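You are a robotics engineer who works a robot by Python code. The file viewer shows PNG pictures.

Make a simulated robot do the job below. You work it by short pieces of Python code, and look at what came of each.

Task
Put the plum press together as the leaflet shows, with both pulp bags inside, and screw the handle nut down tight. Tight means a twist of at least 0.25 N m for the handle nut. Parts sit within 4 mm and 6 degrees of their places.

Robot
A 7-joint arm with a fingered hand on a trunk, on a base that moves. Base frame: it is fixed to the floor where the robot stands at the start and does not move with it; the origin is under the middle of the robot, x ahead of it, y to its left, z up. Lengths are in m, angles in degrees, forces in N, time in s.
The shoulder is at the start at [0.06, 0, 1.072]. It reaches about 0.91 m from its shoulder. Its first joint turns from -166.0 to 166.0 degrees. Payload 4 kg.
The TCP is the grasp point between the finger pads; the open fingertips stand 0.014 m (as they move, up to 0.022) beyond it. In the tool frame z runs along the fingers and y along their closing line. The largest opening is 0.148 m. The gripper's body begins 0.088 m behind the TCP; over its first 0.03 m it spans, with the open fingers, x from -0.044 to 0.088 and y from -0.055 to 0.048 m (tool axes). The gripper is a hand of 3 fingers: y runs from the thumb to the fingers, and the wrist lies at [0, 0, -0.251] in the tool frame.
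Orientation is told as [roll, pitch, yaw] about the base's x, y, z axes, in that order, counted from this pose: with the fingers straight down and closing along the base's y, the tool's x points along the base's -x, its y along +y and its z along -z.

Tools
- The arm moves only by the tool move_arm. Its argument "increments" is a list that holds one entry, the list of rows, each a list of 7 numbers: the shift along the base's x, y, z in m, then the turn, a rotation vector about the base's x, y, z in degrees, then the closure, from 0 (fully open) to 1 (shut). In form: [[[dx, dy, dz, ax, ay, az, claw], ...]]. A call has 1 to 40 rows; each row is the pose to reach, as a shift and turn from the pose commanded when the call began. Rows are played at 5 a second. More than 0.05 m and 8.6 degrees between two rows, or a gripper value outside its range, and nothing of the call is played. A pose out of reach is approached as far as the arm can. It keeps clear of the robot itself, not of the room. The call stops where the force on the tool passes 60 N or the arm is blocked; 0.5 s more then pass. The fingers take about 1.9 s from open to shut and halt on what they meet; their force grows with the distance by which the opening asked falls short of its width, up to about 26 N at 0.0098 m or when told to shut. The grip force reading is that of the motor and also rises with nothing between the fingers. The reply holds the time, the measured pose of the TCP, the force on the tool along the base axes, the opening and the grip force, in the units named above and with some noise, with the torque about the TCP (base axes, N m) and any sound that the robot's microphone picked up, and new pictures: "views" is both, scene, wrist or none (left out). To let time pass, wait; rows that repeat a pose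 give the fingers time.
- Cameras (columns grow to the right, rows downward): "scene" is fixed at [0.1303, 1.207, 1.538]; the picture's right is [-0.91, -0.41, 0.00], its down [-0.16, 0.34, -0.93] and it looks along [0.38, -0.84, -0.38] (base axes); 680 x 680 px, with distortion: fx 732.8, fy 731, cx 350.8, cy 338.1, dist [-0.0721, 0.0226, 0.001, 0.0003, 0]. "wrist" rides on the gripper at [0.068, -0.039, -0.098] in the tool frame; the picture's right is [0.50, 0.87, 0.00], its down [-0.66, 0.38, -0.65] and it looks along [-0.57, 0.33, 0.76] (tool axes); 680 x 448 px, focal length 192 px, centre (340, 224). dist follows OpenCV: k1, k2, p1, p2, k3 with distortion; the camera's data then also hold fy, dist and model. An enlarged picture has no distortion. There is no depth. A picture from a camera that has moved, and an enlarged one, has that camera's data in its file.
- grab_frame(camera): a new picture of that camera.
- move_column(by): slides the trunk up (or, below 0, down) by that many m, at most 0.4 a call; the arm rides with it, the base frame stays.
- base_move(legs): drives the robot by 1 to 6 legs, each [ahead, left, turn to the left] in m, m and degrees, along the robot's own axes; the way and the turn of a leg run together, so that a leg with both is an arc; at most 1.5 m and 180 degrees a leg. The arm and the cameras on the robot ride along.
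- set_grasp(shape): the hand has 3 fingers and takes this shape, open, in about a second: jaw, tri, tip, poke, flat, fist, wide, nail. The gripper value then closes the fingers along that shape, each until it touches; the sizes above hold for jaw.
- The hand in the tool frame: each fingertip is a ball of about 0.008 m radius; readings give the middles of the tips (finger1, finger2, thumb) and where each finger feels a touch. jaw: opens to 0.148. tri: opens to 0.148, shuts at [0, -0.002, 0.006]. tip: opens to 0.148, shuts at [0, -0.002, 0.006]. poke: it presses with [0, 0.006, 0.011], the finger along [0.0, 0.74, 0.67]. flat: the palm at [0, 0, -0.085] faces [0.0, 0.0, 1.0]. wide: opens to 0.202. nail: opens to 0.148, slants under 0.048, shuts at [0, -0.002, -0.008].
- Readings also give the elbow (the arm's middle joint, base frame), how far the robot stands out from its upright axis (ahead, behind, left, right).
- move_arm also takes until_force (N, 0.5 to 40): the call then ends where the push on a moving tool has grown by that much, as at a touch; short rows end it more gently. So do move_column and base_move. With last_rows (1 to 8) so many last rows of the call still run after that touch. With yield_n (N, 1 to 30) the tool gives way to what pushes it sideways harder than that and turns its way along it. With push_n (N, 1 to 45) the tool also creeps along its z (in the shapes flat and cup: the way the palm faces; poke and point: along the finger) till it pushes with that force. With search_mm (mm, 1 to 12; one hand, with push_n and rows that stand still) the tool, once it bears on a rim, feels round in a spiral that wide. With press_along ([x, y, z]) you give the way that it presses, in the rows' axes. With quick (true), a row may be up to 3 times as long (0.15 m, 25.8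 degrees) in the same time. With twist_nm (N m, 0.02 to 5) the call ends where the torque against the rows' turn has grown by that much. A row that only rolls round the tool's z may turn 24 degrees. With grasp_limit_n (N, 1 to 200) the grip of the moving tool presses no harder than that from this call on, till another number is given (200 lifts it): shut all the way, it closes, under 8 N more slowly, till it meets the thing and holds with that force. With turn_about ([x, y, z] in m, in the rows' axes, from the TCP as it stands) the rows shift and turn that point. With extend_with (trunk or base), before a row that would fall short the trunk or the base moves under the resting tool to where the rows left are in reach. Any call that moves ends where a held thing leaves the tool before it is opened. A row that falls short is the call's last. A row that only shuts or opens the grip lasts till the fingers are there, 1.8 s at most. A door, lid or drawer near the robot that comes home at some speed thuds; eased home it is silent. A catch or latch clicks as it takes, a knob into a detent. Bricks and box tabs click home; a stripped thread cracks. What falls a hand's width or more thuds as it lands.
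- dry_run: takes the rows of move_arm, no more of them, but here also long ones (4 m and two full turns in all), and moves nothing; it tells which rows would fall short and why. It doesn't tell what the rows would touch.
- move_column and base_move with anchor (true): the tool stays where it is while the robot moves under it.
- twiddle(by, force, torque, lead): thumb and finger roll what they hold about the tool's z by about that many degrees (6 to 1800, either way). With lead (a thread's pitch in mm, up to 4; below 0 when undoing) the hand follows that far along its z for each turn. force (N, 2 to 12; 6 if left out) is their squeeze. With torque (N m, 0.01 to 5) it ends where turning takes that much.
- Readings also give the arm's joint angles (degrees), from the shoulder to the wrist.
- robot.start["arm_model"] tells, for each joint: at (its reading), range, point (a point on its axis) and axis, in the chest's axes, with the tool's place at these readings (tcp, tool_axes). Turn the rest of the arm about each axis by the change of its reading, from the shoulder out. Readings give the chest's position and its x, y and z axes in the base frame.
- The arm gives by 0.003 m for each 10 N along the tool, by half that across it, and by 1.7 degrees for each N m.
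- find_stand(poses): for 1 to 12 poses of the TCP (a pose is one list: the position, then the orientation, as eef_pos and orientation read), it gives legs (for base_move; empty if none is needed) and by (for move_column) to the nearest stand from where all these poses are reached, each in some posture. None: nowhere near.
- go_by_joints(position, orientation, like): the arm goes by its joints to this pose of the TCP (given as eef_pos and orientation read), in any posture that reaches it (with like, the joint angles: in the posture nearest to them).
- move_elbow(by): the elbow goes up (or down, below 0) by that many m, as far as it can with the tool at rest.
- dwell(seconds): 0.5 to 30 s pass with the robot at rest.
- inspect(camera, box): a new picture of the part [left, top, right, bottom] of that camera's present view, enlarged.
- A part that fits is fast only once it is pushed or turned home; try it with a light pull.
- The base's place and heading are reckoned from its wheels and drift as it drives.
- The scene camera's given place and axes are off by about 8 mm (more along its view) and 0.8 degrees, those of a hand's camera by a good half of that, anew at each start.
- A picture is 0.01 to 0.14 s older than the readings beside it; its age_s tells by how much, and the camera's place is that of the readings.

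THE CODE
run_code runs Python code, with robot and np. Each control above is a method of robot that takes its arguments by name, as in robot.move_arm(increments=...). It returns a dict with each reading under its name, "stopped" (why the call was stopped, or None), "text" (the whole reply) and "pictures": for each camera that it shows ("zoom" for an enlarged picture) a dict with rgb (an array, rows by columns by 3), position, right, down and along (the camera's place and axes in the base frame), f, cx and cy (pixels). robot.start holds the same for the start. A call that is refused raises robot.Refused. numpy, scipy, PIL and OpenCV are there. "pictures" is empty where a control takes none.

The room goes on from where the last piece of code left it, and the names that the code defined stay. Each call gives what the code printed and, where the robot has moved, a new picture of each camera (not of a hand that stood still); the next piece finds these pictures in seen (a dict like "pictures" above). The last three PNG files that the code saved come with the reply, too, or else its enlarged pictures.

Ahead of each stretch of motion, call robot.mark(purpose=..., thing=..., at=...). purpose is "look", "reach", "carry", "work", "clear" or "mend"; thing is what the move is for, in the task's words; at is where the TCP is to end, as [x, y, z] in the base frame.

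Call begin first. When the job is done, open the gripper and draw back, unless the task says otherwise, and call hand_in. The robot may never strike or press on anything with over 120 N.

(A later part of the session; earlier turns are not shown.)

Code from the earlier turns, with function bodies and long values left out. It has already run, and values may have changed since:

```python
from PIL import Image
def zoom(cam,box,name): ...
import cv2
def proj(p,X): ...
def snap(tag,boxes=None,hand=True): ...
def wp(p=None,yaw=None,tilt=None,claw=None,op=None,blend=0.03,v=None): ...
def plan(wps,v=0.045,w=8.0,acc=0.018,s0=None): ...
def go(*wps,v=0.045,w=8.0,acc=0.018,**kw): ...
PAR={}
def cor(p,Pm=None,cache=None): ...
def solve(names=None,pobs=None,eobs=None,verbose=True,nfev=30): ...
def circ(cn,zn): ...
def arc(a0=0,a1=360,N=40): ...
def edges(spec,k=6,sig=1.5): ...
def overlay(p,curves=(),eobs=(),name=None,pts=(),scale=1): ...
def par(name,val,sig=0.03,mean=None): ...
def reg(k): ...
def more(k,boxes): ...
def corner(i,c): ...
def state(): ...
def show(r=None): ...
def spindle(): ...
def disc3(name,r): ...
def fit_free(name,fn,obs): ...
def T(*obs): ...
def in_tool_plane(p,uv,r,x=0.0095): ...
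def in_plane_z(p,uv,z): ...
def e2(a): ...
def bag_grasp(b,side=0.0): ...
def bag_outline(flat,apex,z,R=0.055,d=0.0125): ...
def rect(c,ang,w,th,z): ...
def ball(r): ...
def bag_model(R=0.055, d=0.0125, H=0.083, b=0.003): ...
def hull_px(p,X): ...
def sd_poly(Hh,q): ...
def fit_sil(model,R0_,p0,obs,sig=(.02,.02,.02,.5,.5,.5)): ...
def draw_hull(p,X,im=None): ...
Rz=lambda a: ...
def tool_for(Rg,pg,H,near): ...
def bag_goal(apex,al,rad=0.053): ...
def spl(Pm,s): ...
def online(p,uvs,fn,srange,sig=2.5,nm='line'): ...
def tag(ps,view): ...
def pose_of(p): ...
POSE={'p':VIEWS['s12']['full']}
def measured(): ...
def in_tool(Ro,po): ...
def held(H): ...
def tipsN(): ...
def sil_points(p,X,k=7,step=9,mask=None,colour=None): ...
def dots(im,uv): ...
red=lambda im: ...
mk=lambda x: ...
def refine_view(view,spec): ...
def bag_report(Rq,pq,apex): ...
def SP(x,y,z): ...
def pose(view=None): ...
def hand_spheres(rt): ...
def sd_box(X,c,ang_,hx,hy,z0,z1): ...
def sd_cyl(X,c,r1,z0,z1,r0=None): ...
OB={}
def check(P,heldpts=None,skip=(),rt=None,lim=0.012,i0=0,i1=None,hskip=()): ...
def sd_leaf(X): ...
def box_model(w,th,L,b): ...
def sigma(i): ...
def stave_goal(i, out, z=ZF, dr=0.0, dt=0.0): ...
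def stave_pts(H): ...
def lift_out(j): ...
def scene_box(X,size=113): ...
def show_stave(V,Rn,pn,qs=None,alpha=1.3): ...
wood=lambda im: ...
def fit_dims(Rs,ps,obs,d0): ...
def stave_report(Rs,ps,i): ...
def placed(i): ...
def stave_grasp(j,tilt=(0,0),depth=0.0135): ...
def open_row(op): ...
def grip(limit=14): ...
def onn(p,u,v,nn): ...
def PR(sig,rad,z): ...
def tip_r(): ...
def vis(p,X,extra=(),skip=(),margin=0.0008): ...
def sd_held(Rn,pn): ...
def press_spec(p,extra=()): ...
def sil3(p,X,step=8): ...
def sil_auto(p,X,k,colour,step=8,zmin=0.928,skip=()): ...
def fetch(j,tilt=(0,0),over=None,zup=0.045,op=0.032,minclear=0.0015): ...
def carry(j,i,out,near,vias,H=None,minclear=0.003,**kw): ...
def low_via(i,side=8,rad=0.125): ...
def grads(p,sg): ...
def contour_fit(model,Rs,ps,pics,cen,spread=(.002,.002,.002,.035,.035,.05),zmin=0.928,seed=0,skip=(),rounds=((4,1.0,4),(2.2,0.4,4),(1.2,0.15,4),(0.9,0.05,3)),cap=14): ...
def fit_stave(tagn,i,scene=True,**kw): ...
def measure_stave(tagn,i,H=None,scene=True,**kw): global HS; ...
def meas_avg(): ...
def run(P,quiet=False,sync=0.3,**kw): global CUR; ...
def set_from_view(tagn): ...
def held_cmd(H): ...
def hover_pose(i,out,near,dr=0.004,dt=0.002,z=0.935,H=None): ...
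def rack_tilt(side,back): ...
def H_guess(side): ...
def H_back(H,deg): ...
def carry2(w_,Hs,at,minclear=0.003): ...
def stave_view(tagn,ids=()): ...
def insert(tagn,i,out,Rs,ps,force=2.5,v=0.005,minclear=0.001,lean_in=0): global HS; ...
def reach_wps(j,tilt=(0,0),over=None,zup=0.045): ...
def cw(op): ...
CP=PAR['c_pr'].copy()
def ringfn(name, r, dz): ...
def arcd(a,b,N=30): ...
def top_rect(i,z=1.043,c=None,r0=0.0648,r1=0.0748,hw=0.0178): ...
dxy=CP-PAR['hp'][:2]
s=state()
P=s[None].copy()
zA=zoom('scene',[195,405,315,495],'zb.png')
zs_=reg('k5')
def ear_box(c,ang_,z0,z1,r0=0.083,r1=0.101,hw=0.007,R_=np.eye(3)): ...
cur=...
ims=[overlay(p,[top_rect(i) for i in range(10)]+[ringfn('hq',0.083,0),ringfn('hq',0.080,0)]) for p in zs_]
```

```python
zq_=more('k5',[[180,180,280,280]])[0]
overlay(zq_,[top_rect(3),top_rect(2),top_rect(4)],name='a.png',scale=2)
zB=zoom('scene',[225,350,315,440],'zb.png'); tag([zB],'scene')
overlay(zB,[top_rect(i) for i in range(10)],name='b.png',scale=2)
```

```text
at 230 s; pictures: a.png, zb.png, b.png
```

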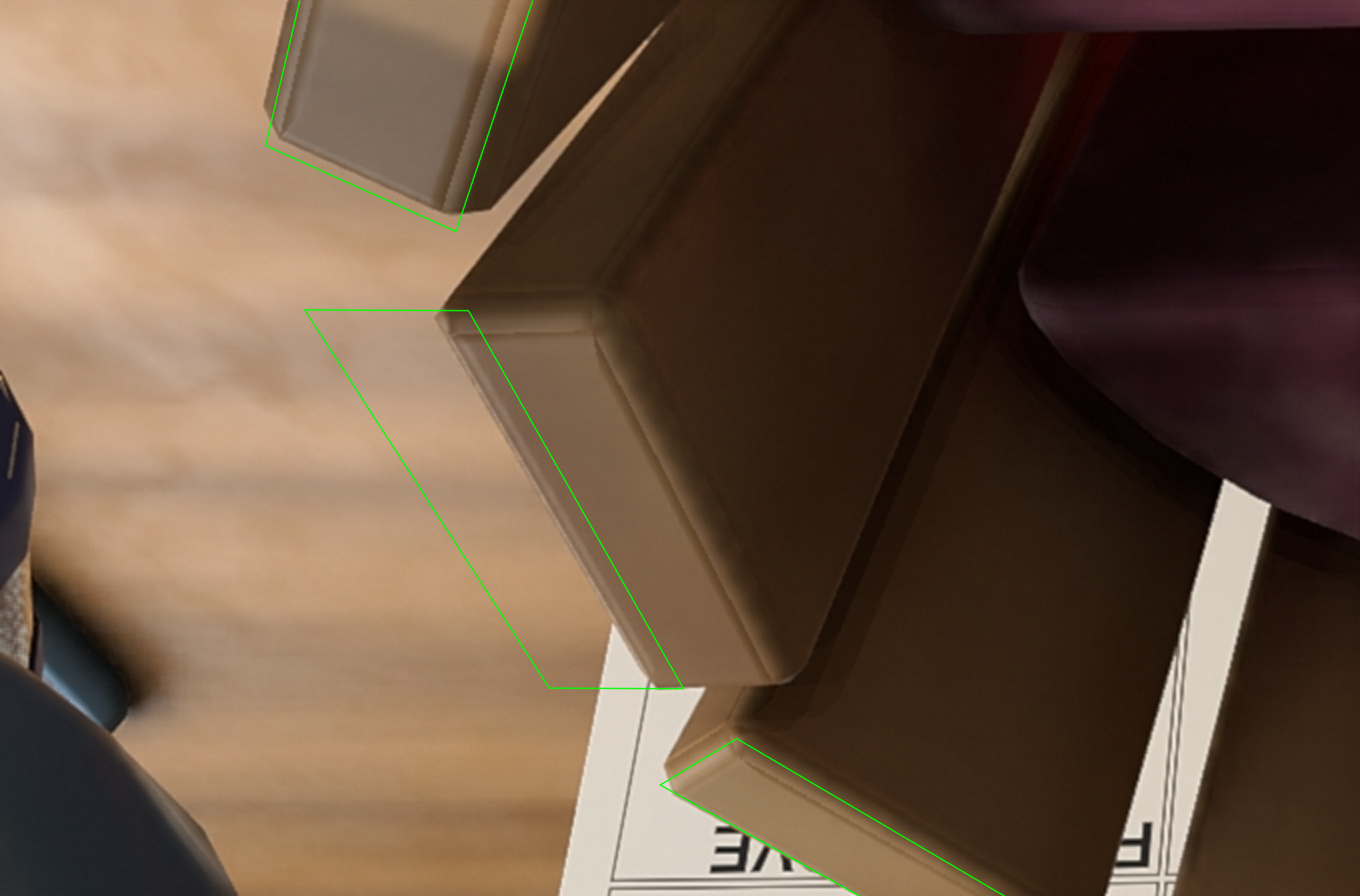

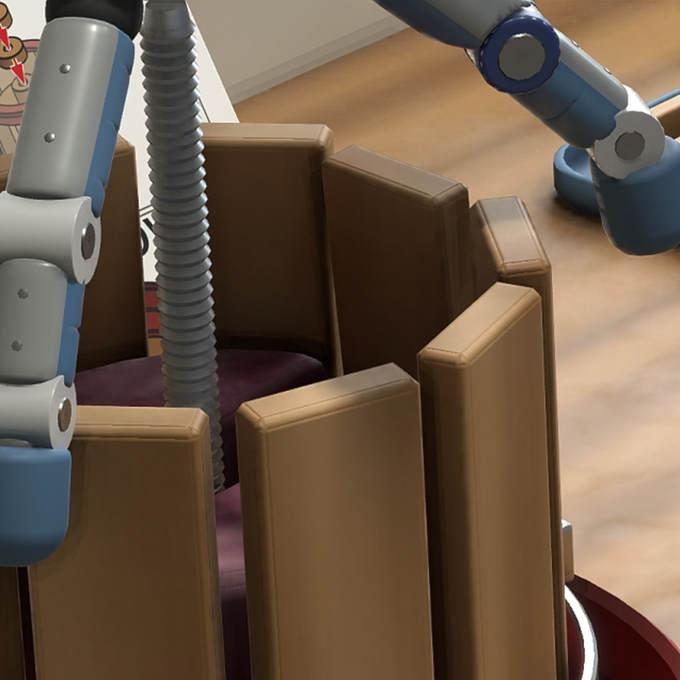

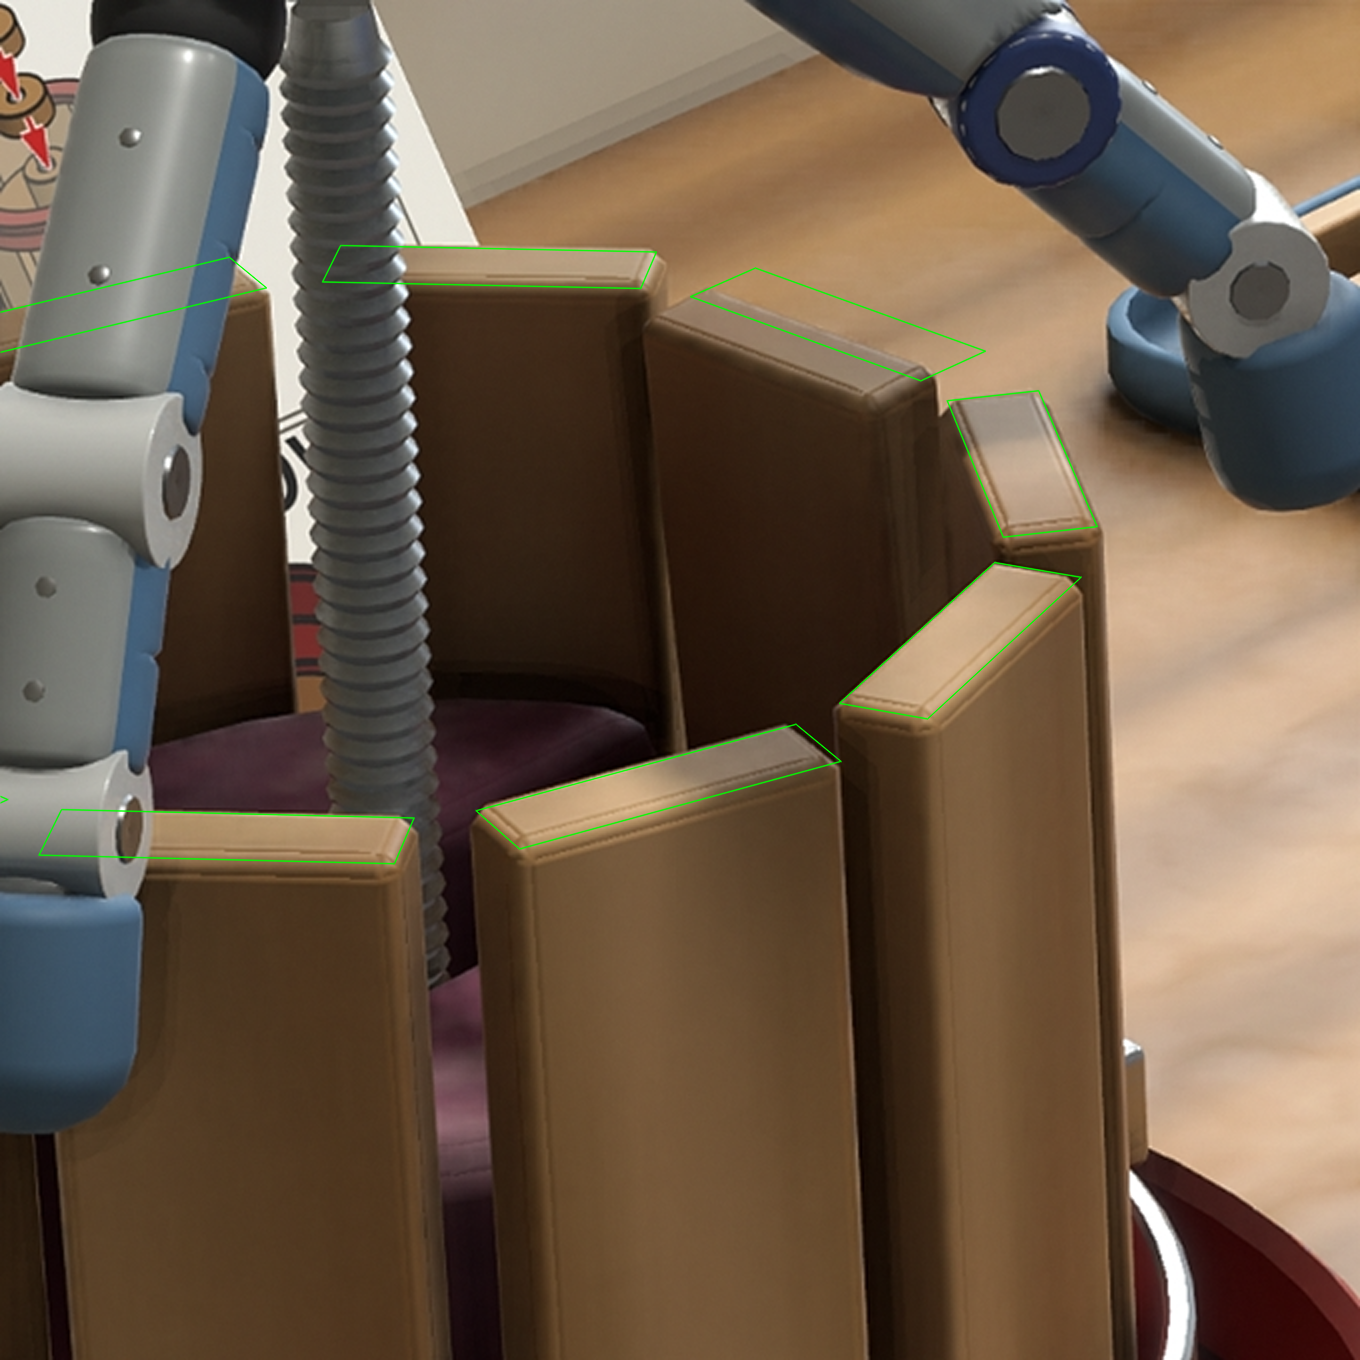

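```python
OB['hoop']=lambda X:sd_cyl(X,CP,0.084,0.927,0.946)
S3=sigma(3); print(S3)
Y3=S3-180-150
RT=lambda rad,tan,z,sg=S3:np.r_[CP+e2(sg)*rad+e2(sg+90)*tan,z]
P=plan([wp(RT(0.002,0,1.062),blend=0.012),wp(RT(0.105,0,1.064),yaw=-49,blend=0.02),wp(RT(0.146,0,1.058),yaw=Y3,blend=0.008),wp(RT(0.146,0,1.032),v=0.015)],v=0.035,acc=0.012)
def hand_spheres_w(rt):
    L=[]
    for ang_,r_ in zip((30,150,270),np.broadcast_to(rt,3)):
        e=np.r_[e2(ang_),0]; z=np.array([0,0,1.]); zt=np.interp(r_,[0.082,0.088,0.097,0.102,0.109],[0.006,0.002,-0.003,-0.007,-0.012])
        A=e*(r_+0.004)+z*(zt-0.002);B=e*(r_-0.002)+z*(zt-0.021);C=e*np.interp(r_,[0.082,0.109],[0.067,0.080])+z*np.interp(r_,[0.082,0.109],[-0.047,-0.058]);D=e*0.04-z*0.088
        L+=[np.r_[A,.0105],np.r_[(A+B)/2,.0105],np.r_[B,.0105],np.r_[(B+C)/2,.009],np.r_[C,.012],np.r_[C*2/3+D/3,.0105],np.r_[C/3+D*2/3,.0105],np.r_[D,.012]]
    return np.vstack([np.array(L),_hs(0.05)[24:]])
_hs=hand_spheres
def hand_spheres(rt): return hand_spheres_w(rt) if np.max(rt)>0.0825 else _hs(rt)
# check the finger model against the scene picture
Rt,Pt=pose(); Hs=hand_spheres(0.102); im=overlay(zB,[],scale=1); q=cor(zB)
for c_ in Hs:
    X=Rt@c_[:3]+Pt; uv=proj(q,X)[0]; rr_=c_[3]*q['f']/((X-q['position'])@q['along']); cv2.circle(im,(int(uv[0]),int(uv[1])),int(rr_),(0,255,0),1,cv2.LINE_AA)
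Image.fromarray(im).save('a.png')
check(P,rt=0.102,lim=0.02,i0=1.5)
print(np.round(P[:,:4],4))
```

```text
254.22140925207776
10 rows; reach 0.5858 at 2.0; near: {'spindle': (np.float64(15.1), 6.75, 'h0'), 'pl3': (np.float64(11.6), 10.0, 'h1'), 'pl9': (np.float64(17.3), 2.75, 'h0'), 'pl0': (np.float64(18.4), 3.5, 'h0')}
[[  0.719    0.3269   1.039  -45.8789]
 [  0.7169   0.3213   1.0601 -46.0068]
 [  0.7079   0.2897   1.0627 -46.9991]
 [  0.6984   0.2561   1.0634 -48.0575]
 [  0.6896   0.2248   1.0631 -52.5705]
 [  0.6852   0.2092   1.0614 -60.5555]
 [  0.6819   0.1974   1.0596 -68.478 ]
 [  0.6794   0.1885   1.0562 -74.5126]
 [  0.6788   0.1867   1.0416 -75.7786]
 [  0.6788   0.1867   1.032  -75.7786]]
at 230 s; pictures: a.png
```

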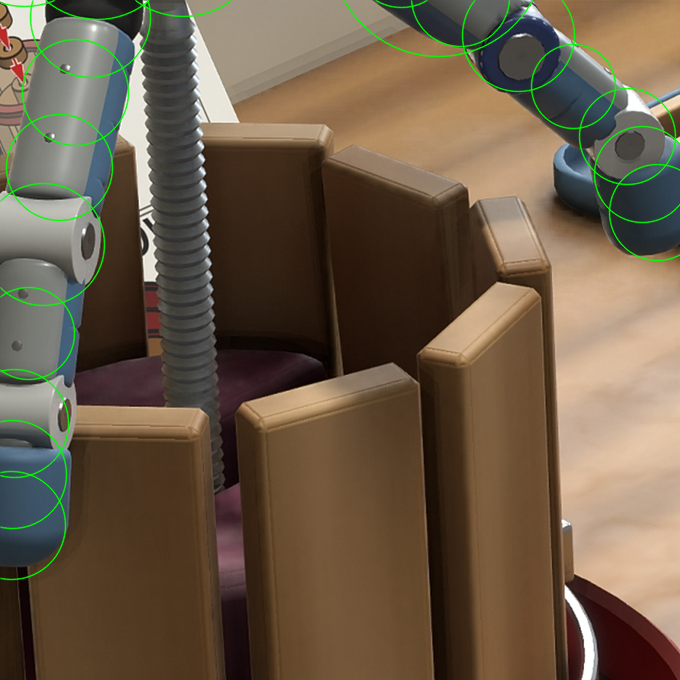

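```python
P=plan([wp(RT(0.002,0,1.062),blend=0.012),wp(RT(0.105,0,1.064),yaw=-49,blend=0.02),wp(RT(0.1445,0,1.058),yaw=Y3,blend=0.008),wp(RT(0.1445,0,1.031),v=0.012)],v=0.03,acc=0.010)
check(P,rt=0.102,lim=0.02,i0=1.5)
robot.mark(purpose='mend',thing='stave',at=[float(x) for x in RT(0.158,0,1.031)])
r=run(P)
zB=zoom('scene',[225,350,315,440],'zb.png'); tag([zB],'scene')
overlay(zB,[top_rect(i) for i in range(10)],name='zb.png',scale=2)
Image.fromarray(POSE['p']['rgb']).resize((1360,896),Image.LANCZOS).save('w.png')
```

```text
12 rows; reach 0.5868 at 2.0; near: {'spindle': (np.float64(14.3), 8.0, 'h0'), 'pl3': (np.float64(12.8), 12.0, 'h1'), 'pl9': (np.float64(17.5), 3.5, 'h0'), 'pl0': (np.float64(18.3), 4.25, 'h0')}
t 232.5 p [0.6785, 0.1875, 1.0305] yaw -75.8 tilt [0.1 0. ] F [0.8, -0.7, 1.2] T [0.0, 0.01, 0.0] op 0.1891 gf 0.1 q [-16.6, 29.5, 13.3, 94.7, -7.6, 56.7, 3.0] trunk 0.002
   tips [[0.089, 0.0509, -0.0063], [-0.0883, 0.0501, -0.0069], [-0.0002, -0.102, -0.0083]]
   tcp [0.6779 0.1873 1.03  ] meas-cmd [-1.3 -0.8 -1. ] [ 0.   0.2 -0.1]
at 233 s; pictures: scene, wrist, zb.png, w.png
```

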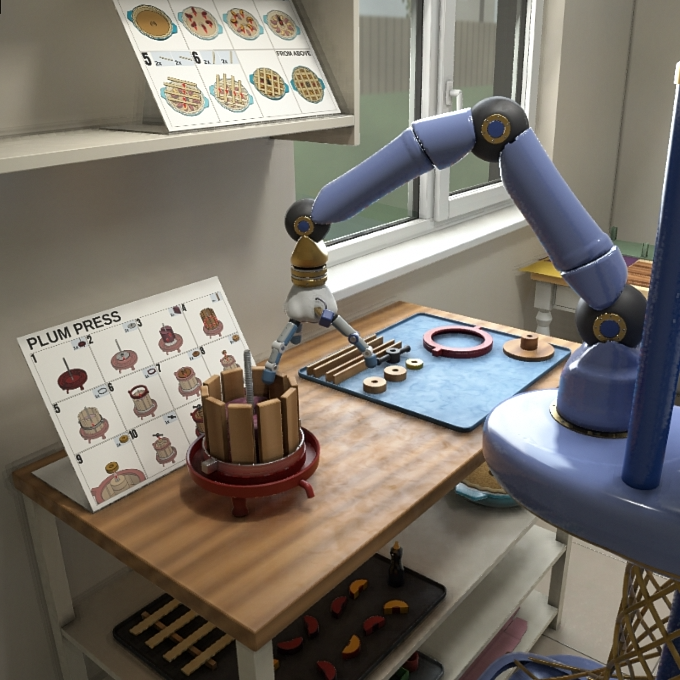

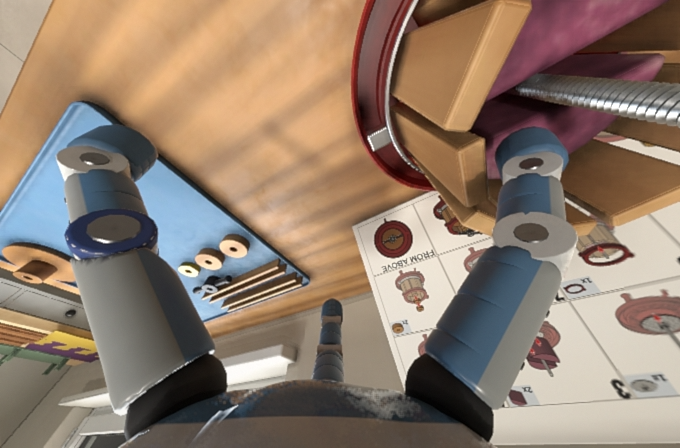

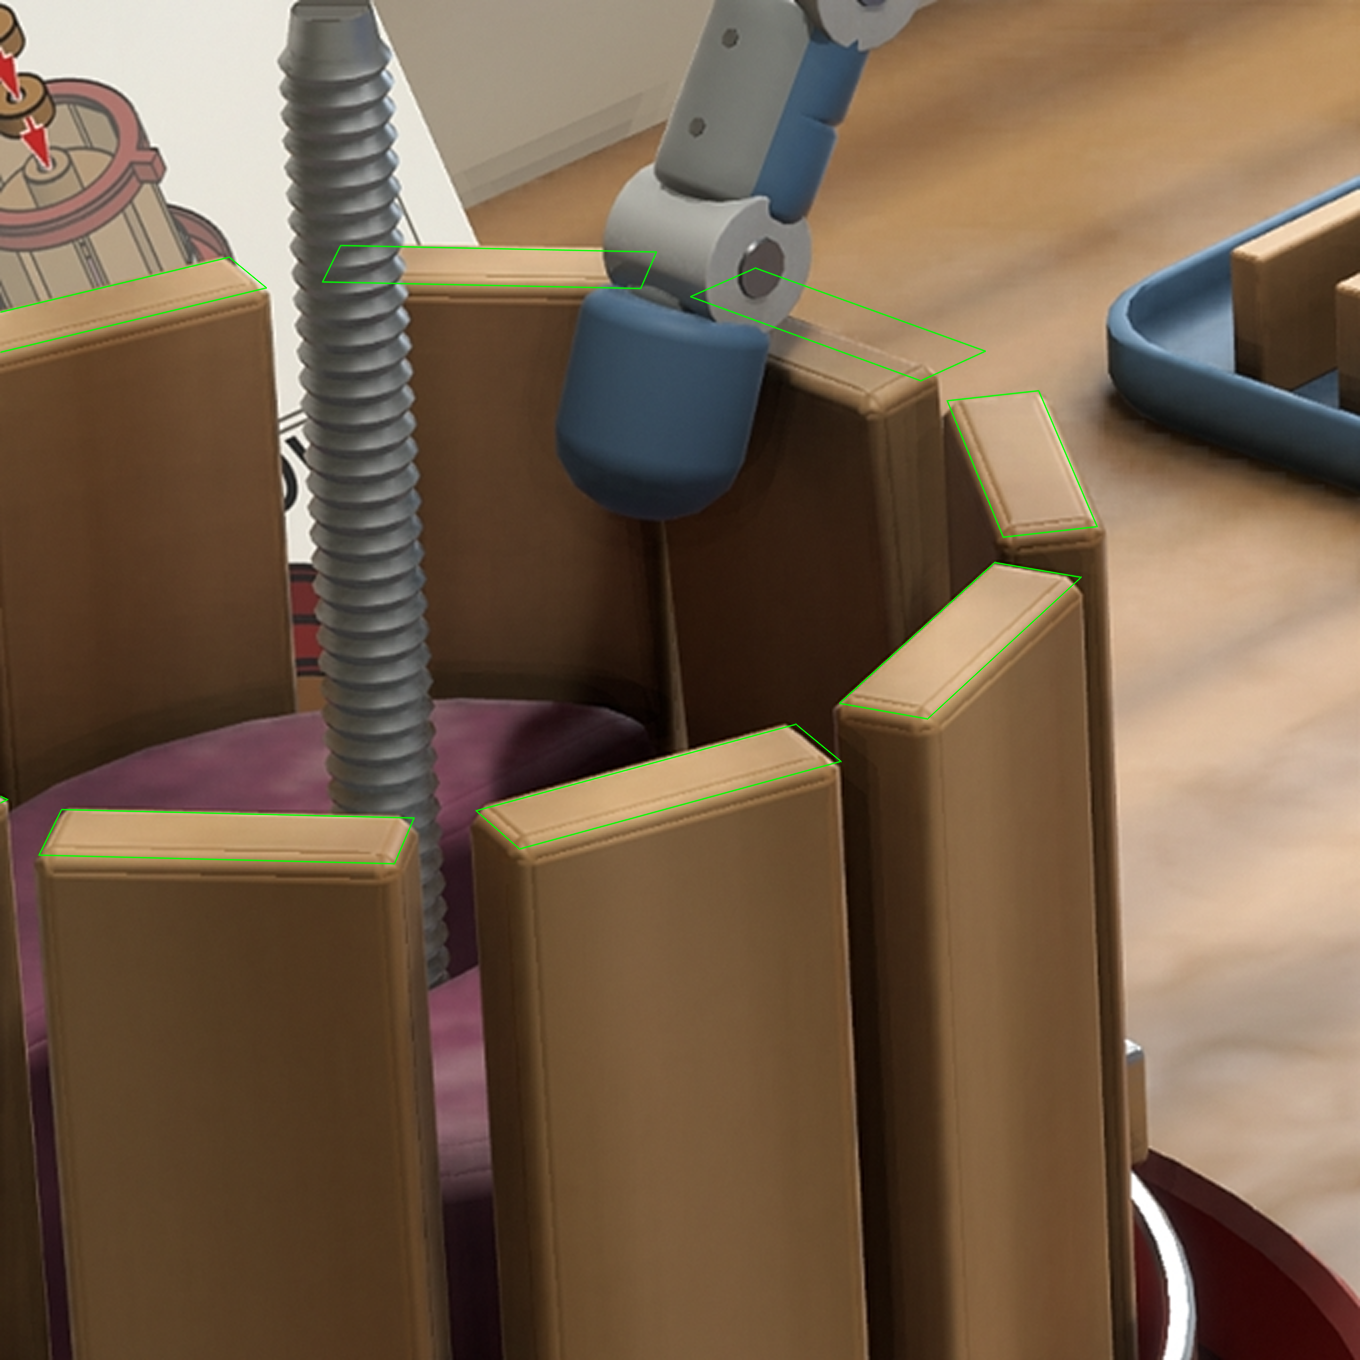

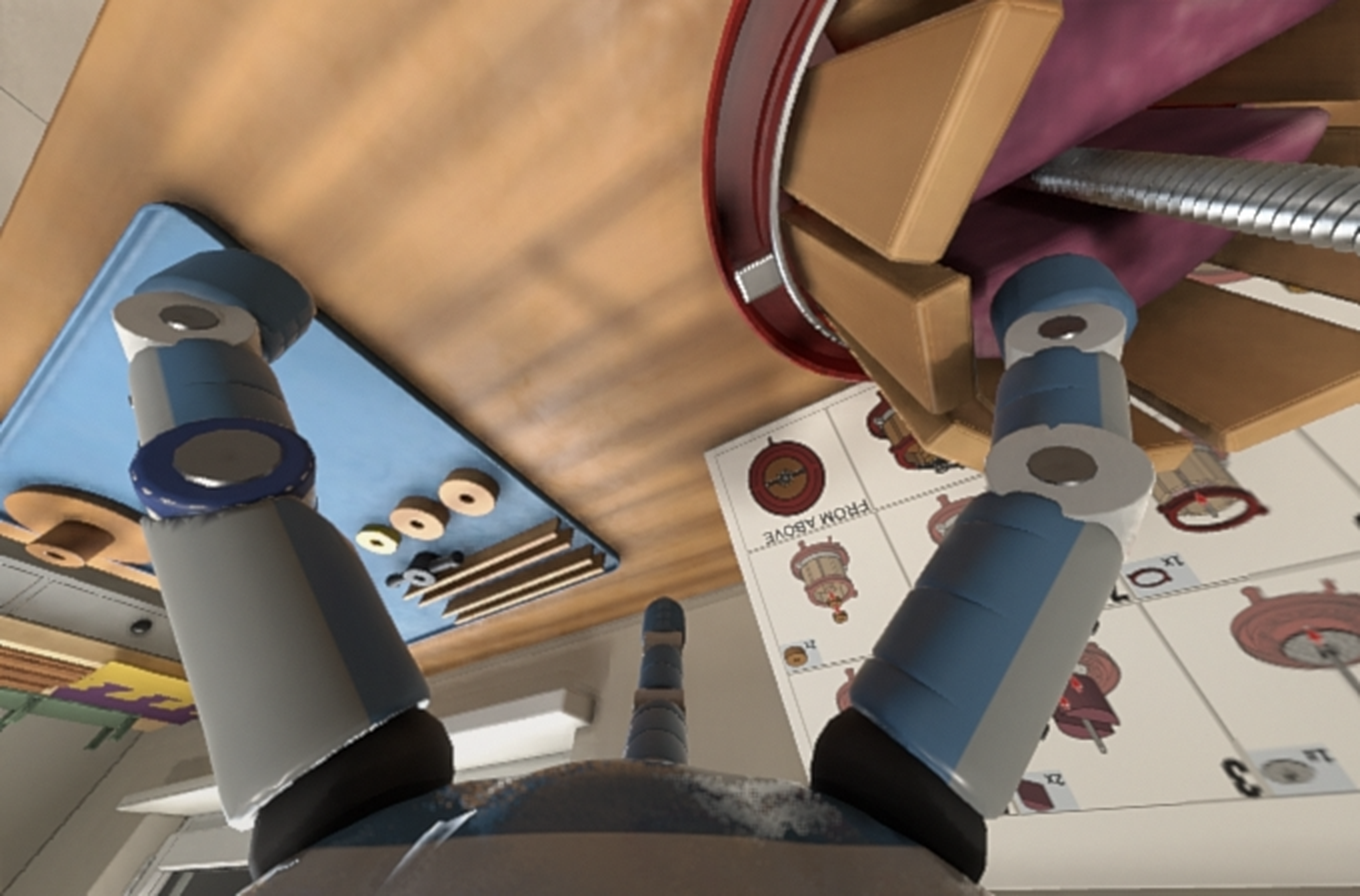

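```python
V=snap('k6',[[430,110,560,220]]); zs_=reg('k6'); par('v_k6',np.zeros(6),0.001)
overlay(zs_[0],[top_rect(i,r0=0.0638,r1=0.0758,hw=0.0188) for i in (2,3,4)]+[top_rect(3,z=1.040,r0=0.0558,r1=0.0678,hw=0.0188)],name='a.png',scale=2,pts=[tipsN()[0],tipsN()[1],tipsN()[2]])
print([ (np.round((t_[:2]-CP)@e2(S3),4),np.round((t_[:2]-CP)@e2(S3+90),4),t_[2]) for t_ in tipsN()])
q=cor(zs_[0]); print((q['position'][:2]-CP)@e2(S3),(q['position'][:2]-CP)@e2(S3+90),q['position'][2])
```

```text
[(np.float64(0.0435), np.float64(-0.0021), np.float64(1.035949477864332)), (np.float64(0.1974), np.float64(0.086), np.float64(1.0361913574750266)), (np.float64(0.1973), np.float64(-0.0898), np.float64(1.0376009322527378))]
0.09829913861568573 -0.07068904590872203 1.1266208979801169
at 233 s; pictures: a.png
```

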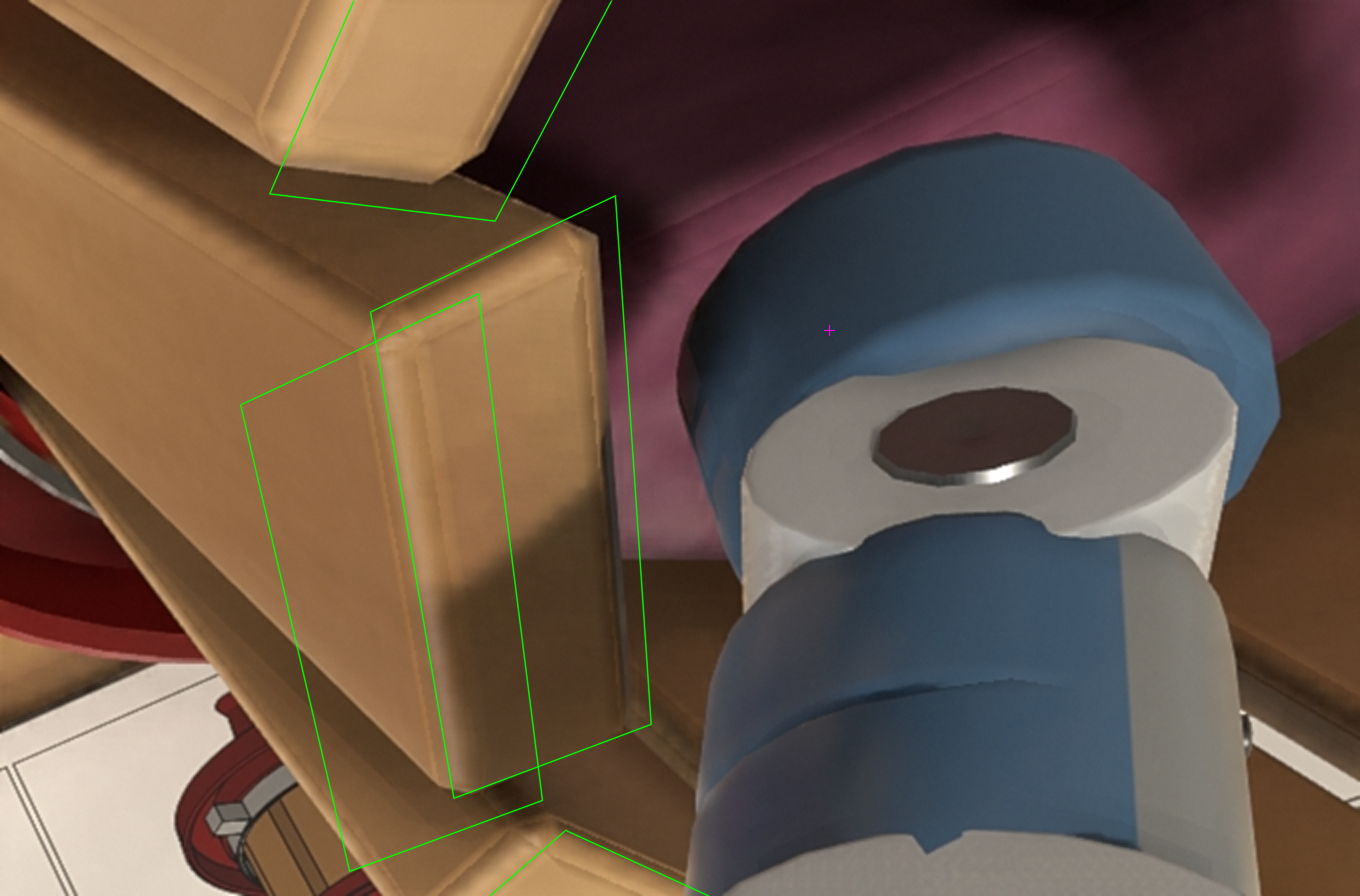

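```python
s=state()
r=go(wp(s[:3]+np.r_[e2(S3)*0.011,0]),v=0.0022,acc=0.002,until_force=4)
V=snap('k7',[[400,110,530,220]]); zs_=reg('k7'); par('v_k7',np.zeros(6),0.001)
overlay(zs_[0],[top_rect(i) for i in (2,3,4)],name='a.png',scale=2)
zB=zoom('scene',[225,350,315,440],'zb.png'); tag([zB],'scene')
overlay(zB,[top_rect(i) for i in range(10)],name='zb.png',scale=2)
```

```text
t 234.1 p [0.6759, 0.177, 1.0303] yaw -75.8 tilt [ 0.2 -0. ] F [-0.3, -0.6, 0.1] T [0.0, 0.01, -0.01] op 0.1891 gf 0.0 q [-15.4, 28.7, 13.2, 95.8, -7.4, 56.3, 1.8] trunk 0.002
   tips [[0.089, 0.0509, -0.0063], [-0.0883, 0.0501, -0.0069], [-0.0002, -0.102, -0.0083]]
   tcp [0.6758 0.1779 1.0313] meas-cmd [-0.1  0.6  0.6] [-0.   0.2 -0.2]
at 234 s; pictures: scene, wrist, a.png, zb.png
```

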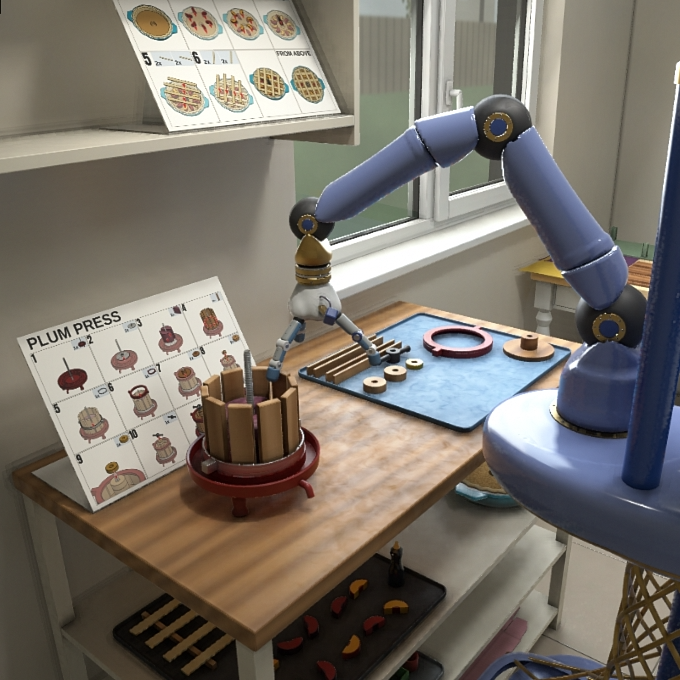

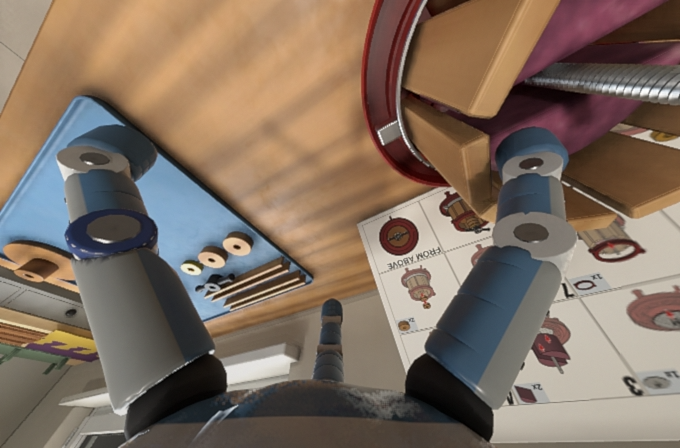

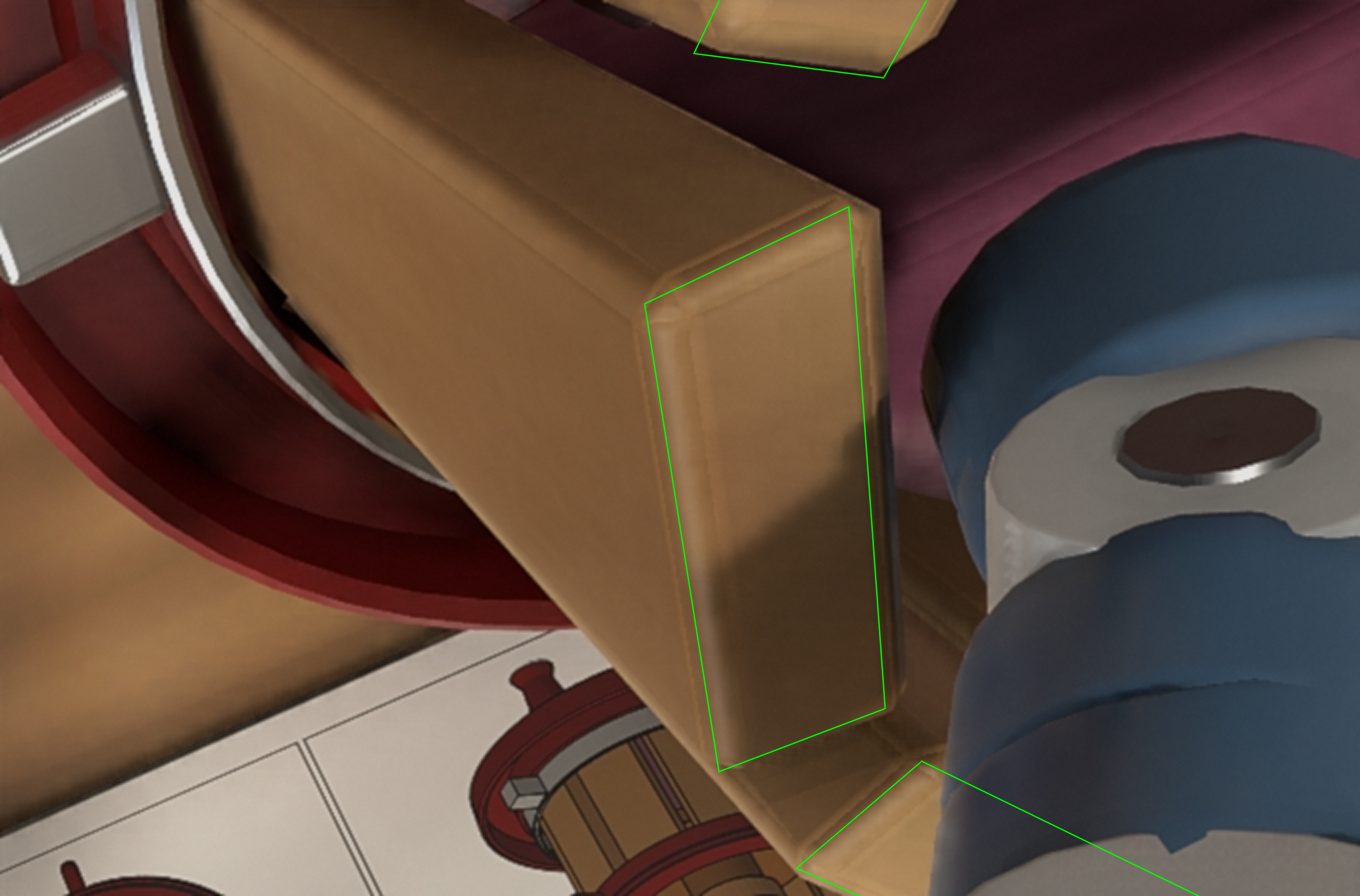

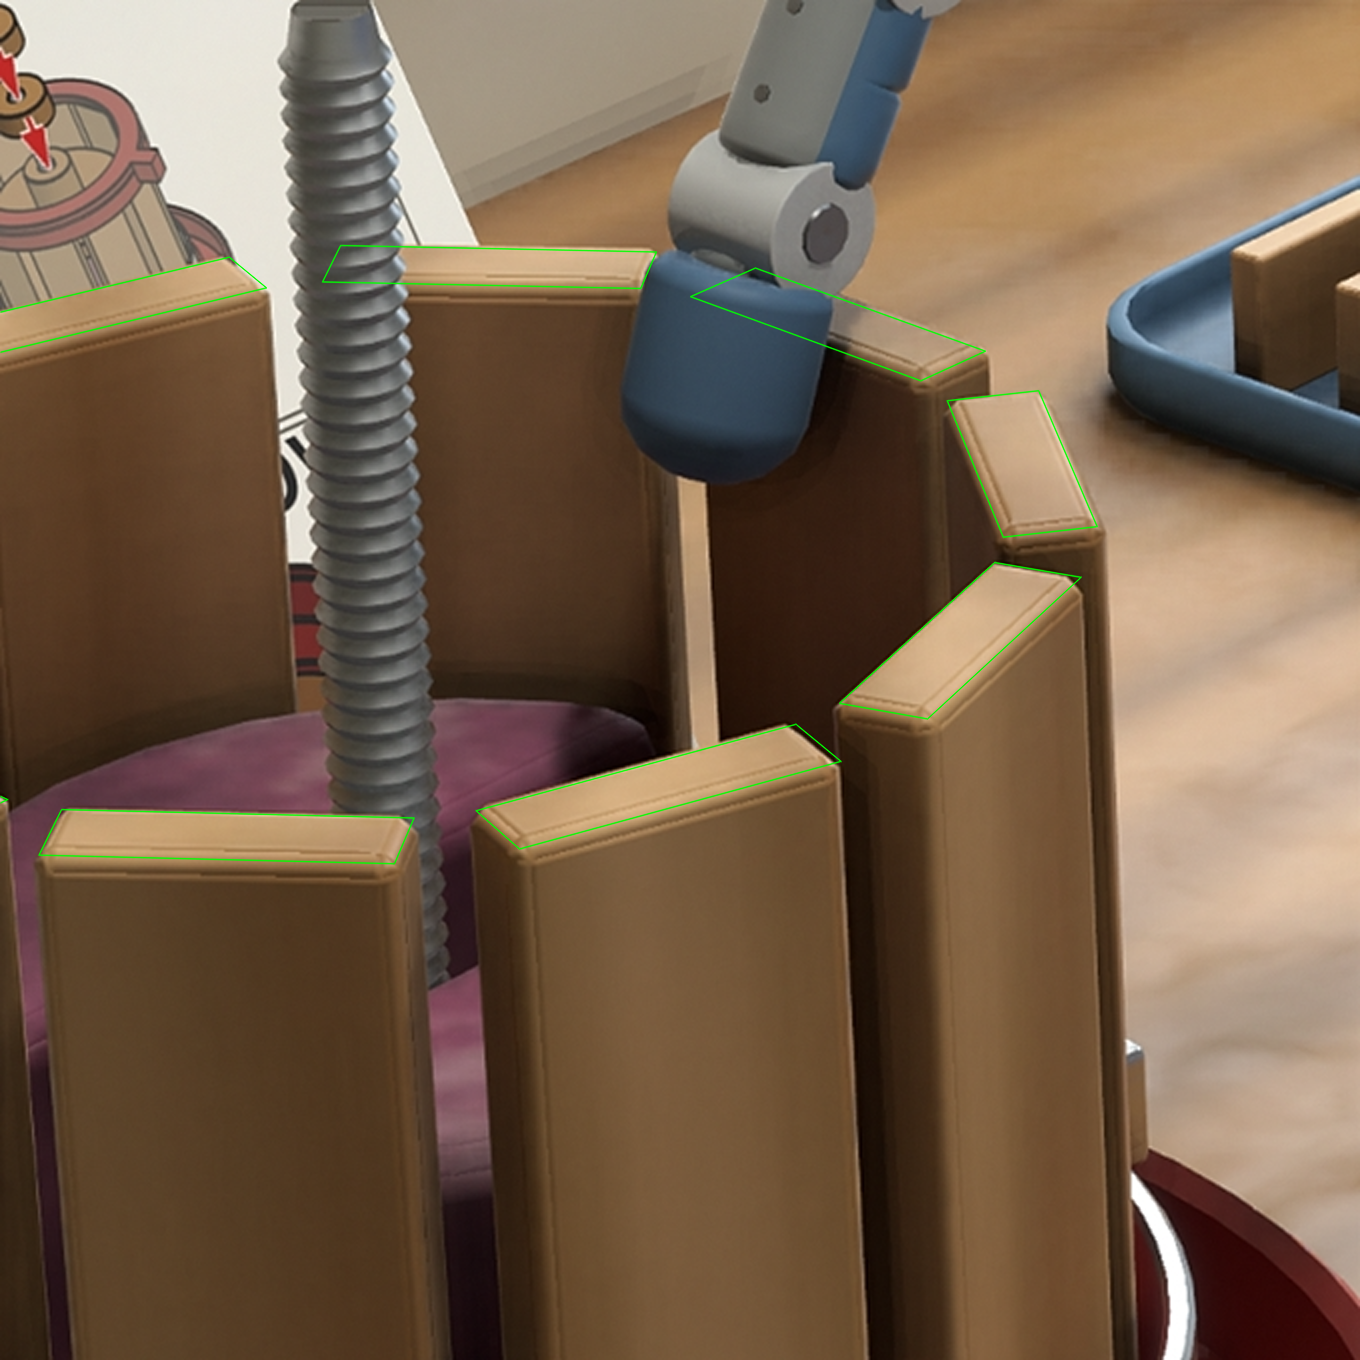

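```python
CR=np.array([0.581,-0.390])
OB['plate']=lambda X:np.minimum(sd_cyl(X,np.array([0.415,-0.43]),0.062,0.86,0.876),sd_cyl(X,np.array([0.415,-0.43]),0.025,0.86,0.905))
s=state()
P=plan([wp(s[:3]+np.r_[-e2(S3)*0.001,0.032],blend=0.010),wp([0.645,0.03,1.055],blend=0.08),wp([CR[0],CR[1]+0.01,0.975],yaw=-105,blend=0.04),wp([CR[0],CR[1],0.925],v=0.025)],v=0.047,acc=0.014)
check(P,rt=0.102,lim=0.03,i0=1.5)
print(np.round(P[:5,:4],4))
robot.mark(purpose='reach',thing='top ring',at=[float(CR[0]),float(CR[1]),0.881])
r=run(P)
Image.fromarray(POSE['p']['rgb']).resize((1360,896),Image.LANCZOS).save('w.png')
za=zoom('scene',[405,290,515,400],'za.png'); tag([za],'scene')
zB=zoom('scene',[195,345,315,465],'zb.png'); tag([zB],'scene')
overlay(zB,[top_rect(i) for i in range(10)],name='zb.png')
```

```text
17 rows; reach 0.6133 at 17.0; near: {'pl2': (np.float64(19.8), 1.5, 'h0'), 'pl3': (np.float64(10.1), 1.5, 'h0'), 'pl4': (np.float64(19.8), 1.5, 'h0')}
[[  0.676    0.1776   1.0426 -75.771 ]
 [  0.6743   0.1695   1.0622 -75.771 ]
 [  0.6665   0.1324   1.0603 -75.771 ]
 [  0.6573   0.0881   1.0579 -75.8363]
 [  0.6486   0.0438   1.0539 -76.6703]]
t 237.9 p [0.5816, -0.3906, 0.9253] yaw -105.0 tilt [0.1 0.2] F [-0.4, 0.3, 0.7] T [0.0, -0.01, -0.02] op 0.189 gf 0.1 q [35.7, 59.6, -2.3, 57.6, 2.2, 63.0, -38.0] trunk 0.002
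   tips [[0.089, 0.0509, -0.0063], [-0.0883, 0.0501, -0.0069], [-0.0002, -0.102, -0.0083]]
   tcp [ 0.581  -0.3906  0.9255] meas-cmd [ 0.  -0.6  0.5] [-0.1  0.2  0.1]
at 238 s; pictures: scene, wrist, w.png, za.png, zb.png
```

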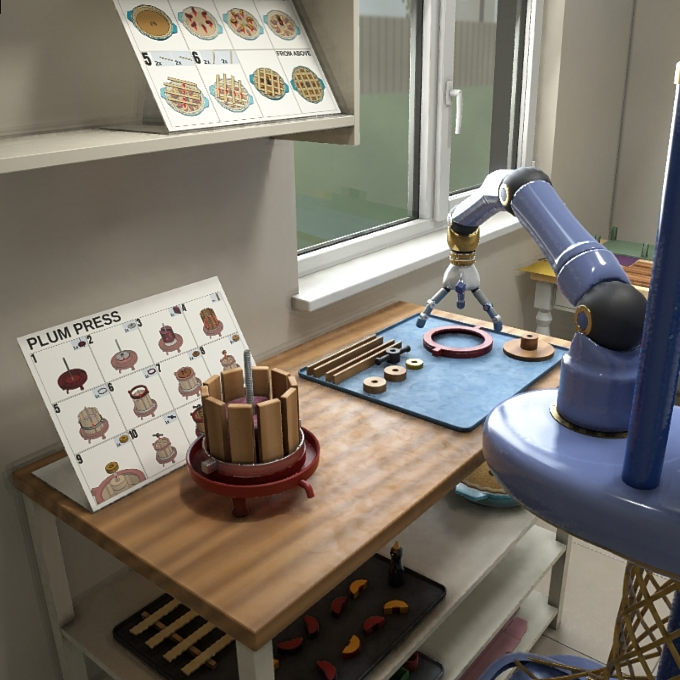

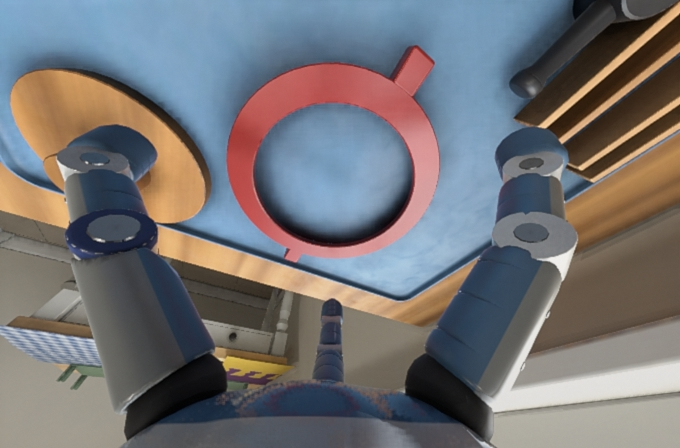

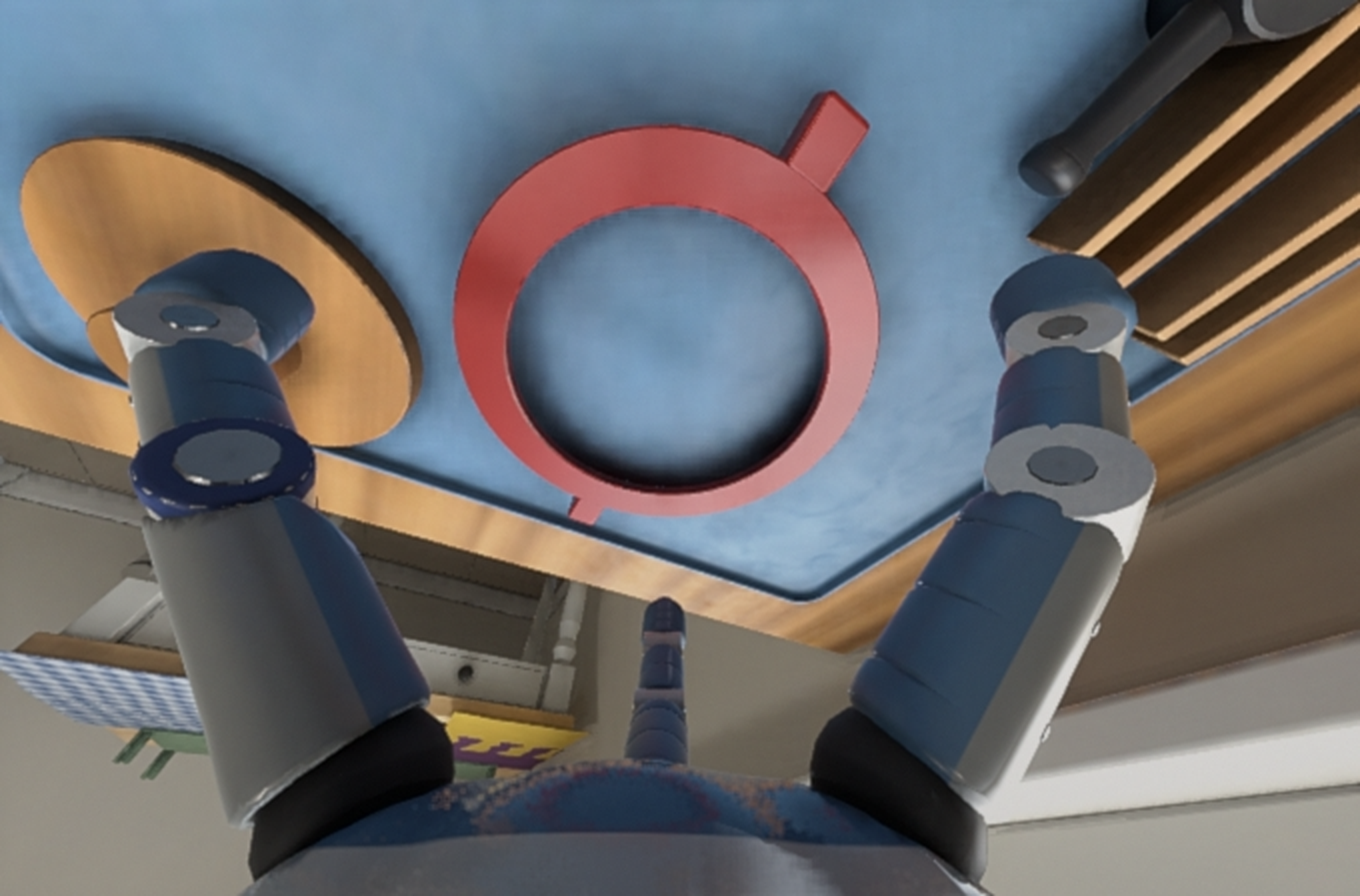

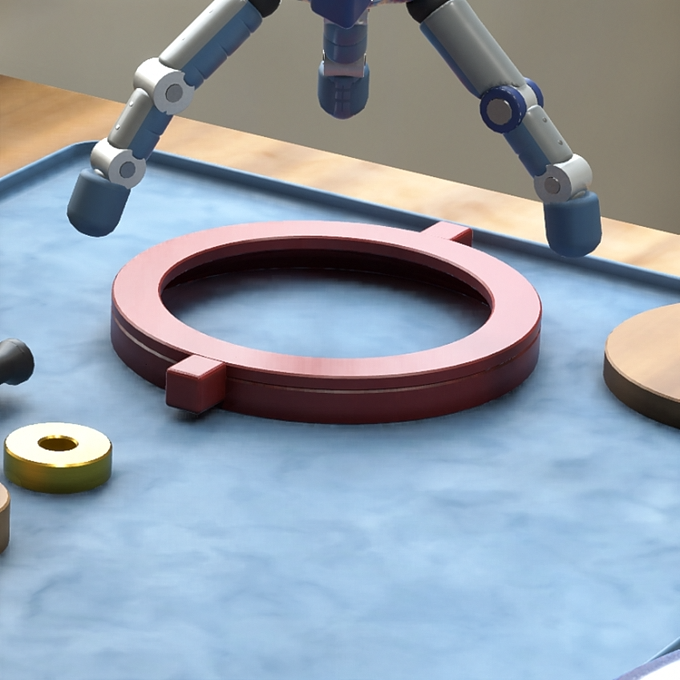

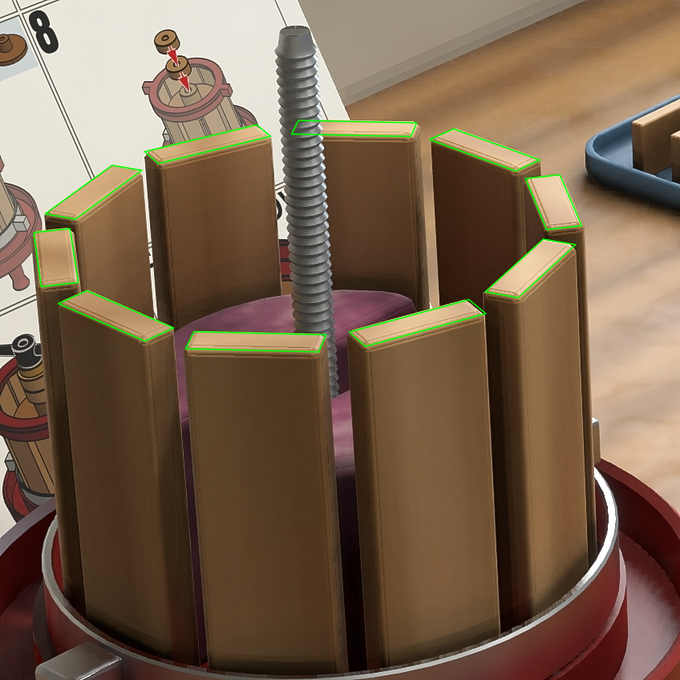

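```python
V=snap('m0',[[215,35,455,193],[215,130,455,288],[0,55,230,235]]); zs_=reg('m0'); par('v_m0',np.zeros(6),0.0007)
zP=zoom('scene',[490,315,570,375],'zb.png'); tag([zP],'scene')
par('c_ring',CR,0.02); par('ring_o',np.array([0.8845,0.0835]),0.002); par('ring_i',np.array([0.8845,0.0635]),0.002)
# first guess of the plate from the scene picture
print(zP['rgb'].shape)
for k in (10,6):
    spec=[(p,circ('c_ring',z_),arc(N=90),z_) for p in zs_[:2] for z_ in ('ring_o','ring_i')]+[(za,circ('c_ring','ring_o'),arcd(230,370,30),'so'),(za,circ('c_ring','ring_i'),arcd(60,190,30),'si')]
    eo=edges(spec,k); solve(['c_ring','ring_o','ring_i'],[],eo,verbose=(k==6))
def ears(c,a_,z): return ear_box(np.r_[c,z],a_,-0.018,-0.001,r1=0.106)+ear_box(np.r_[c,z],a_+180,-0.018,-0.001,r1=0.106)
cur=[circ('c_ring','ring_o'),circ('c_ring','ring_i')]+ears(PAR['c_ring'],75.0,PAR['ring_o'][0])
ims=[overlay(p,cur,eo) for p in zs_[:2]]
Image.fromarray(np.hstack([np.vstack(ims),np.vstack([overlay(za,cur,eo),np.zeros((216,680,3),np.uint8)])])).save('a.png')
Image.fromarray(zs_[2]['rgb']).save('b.png')
```

```text
(680, 680, 3)
cost 220.5 n 273
  c_ring [ 0.5831 -0.3921] +- [0.     0.0001]
  ring_o [0.8835 0.0841] +- [0.0002 0.0001]
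  ring_i [0.8836 0.0655] +- [0.0001 0.0001]
at 238 s; pictures: zb.png, a.png, b.png
```

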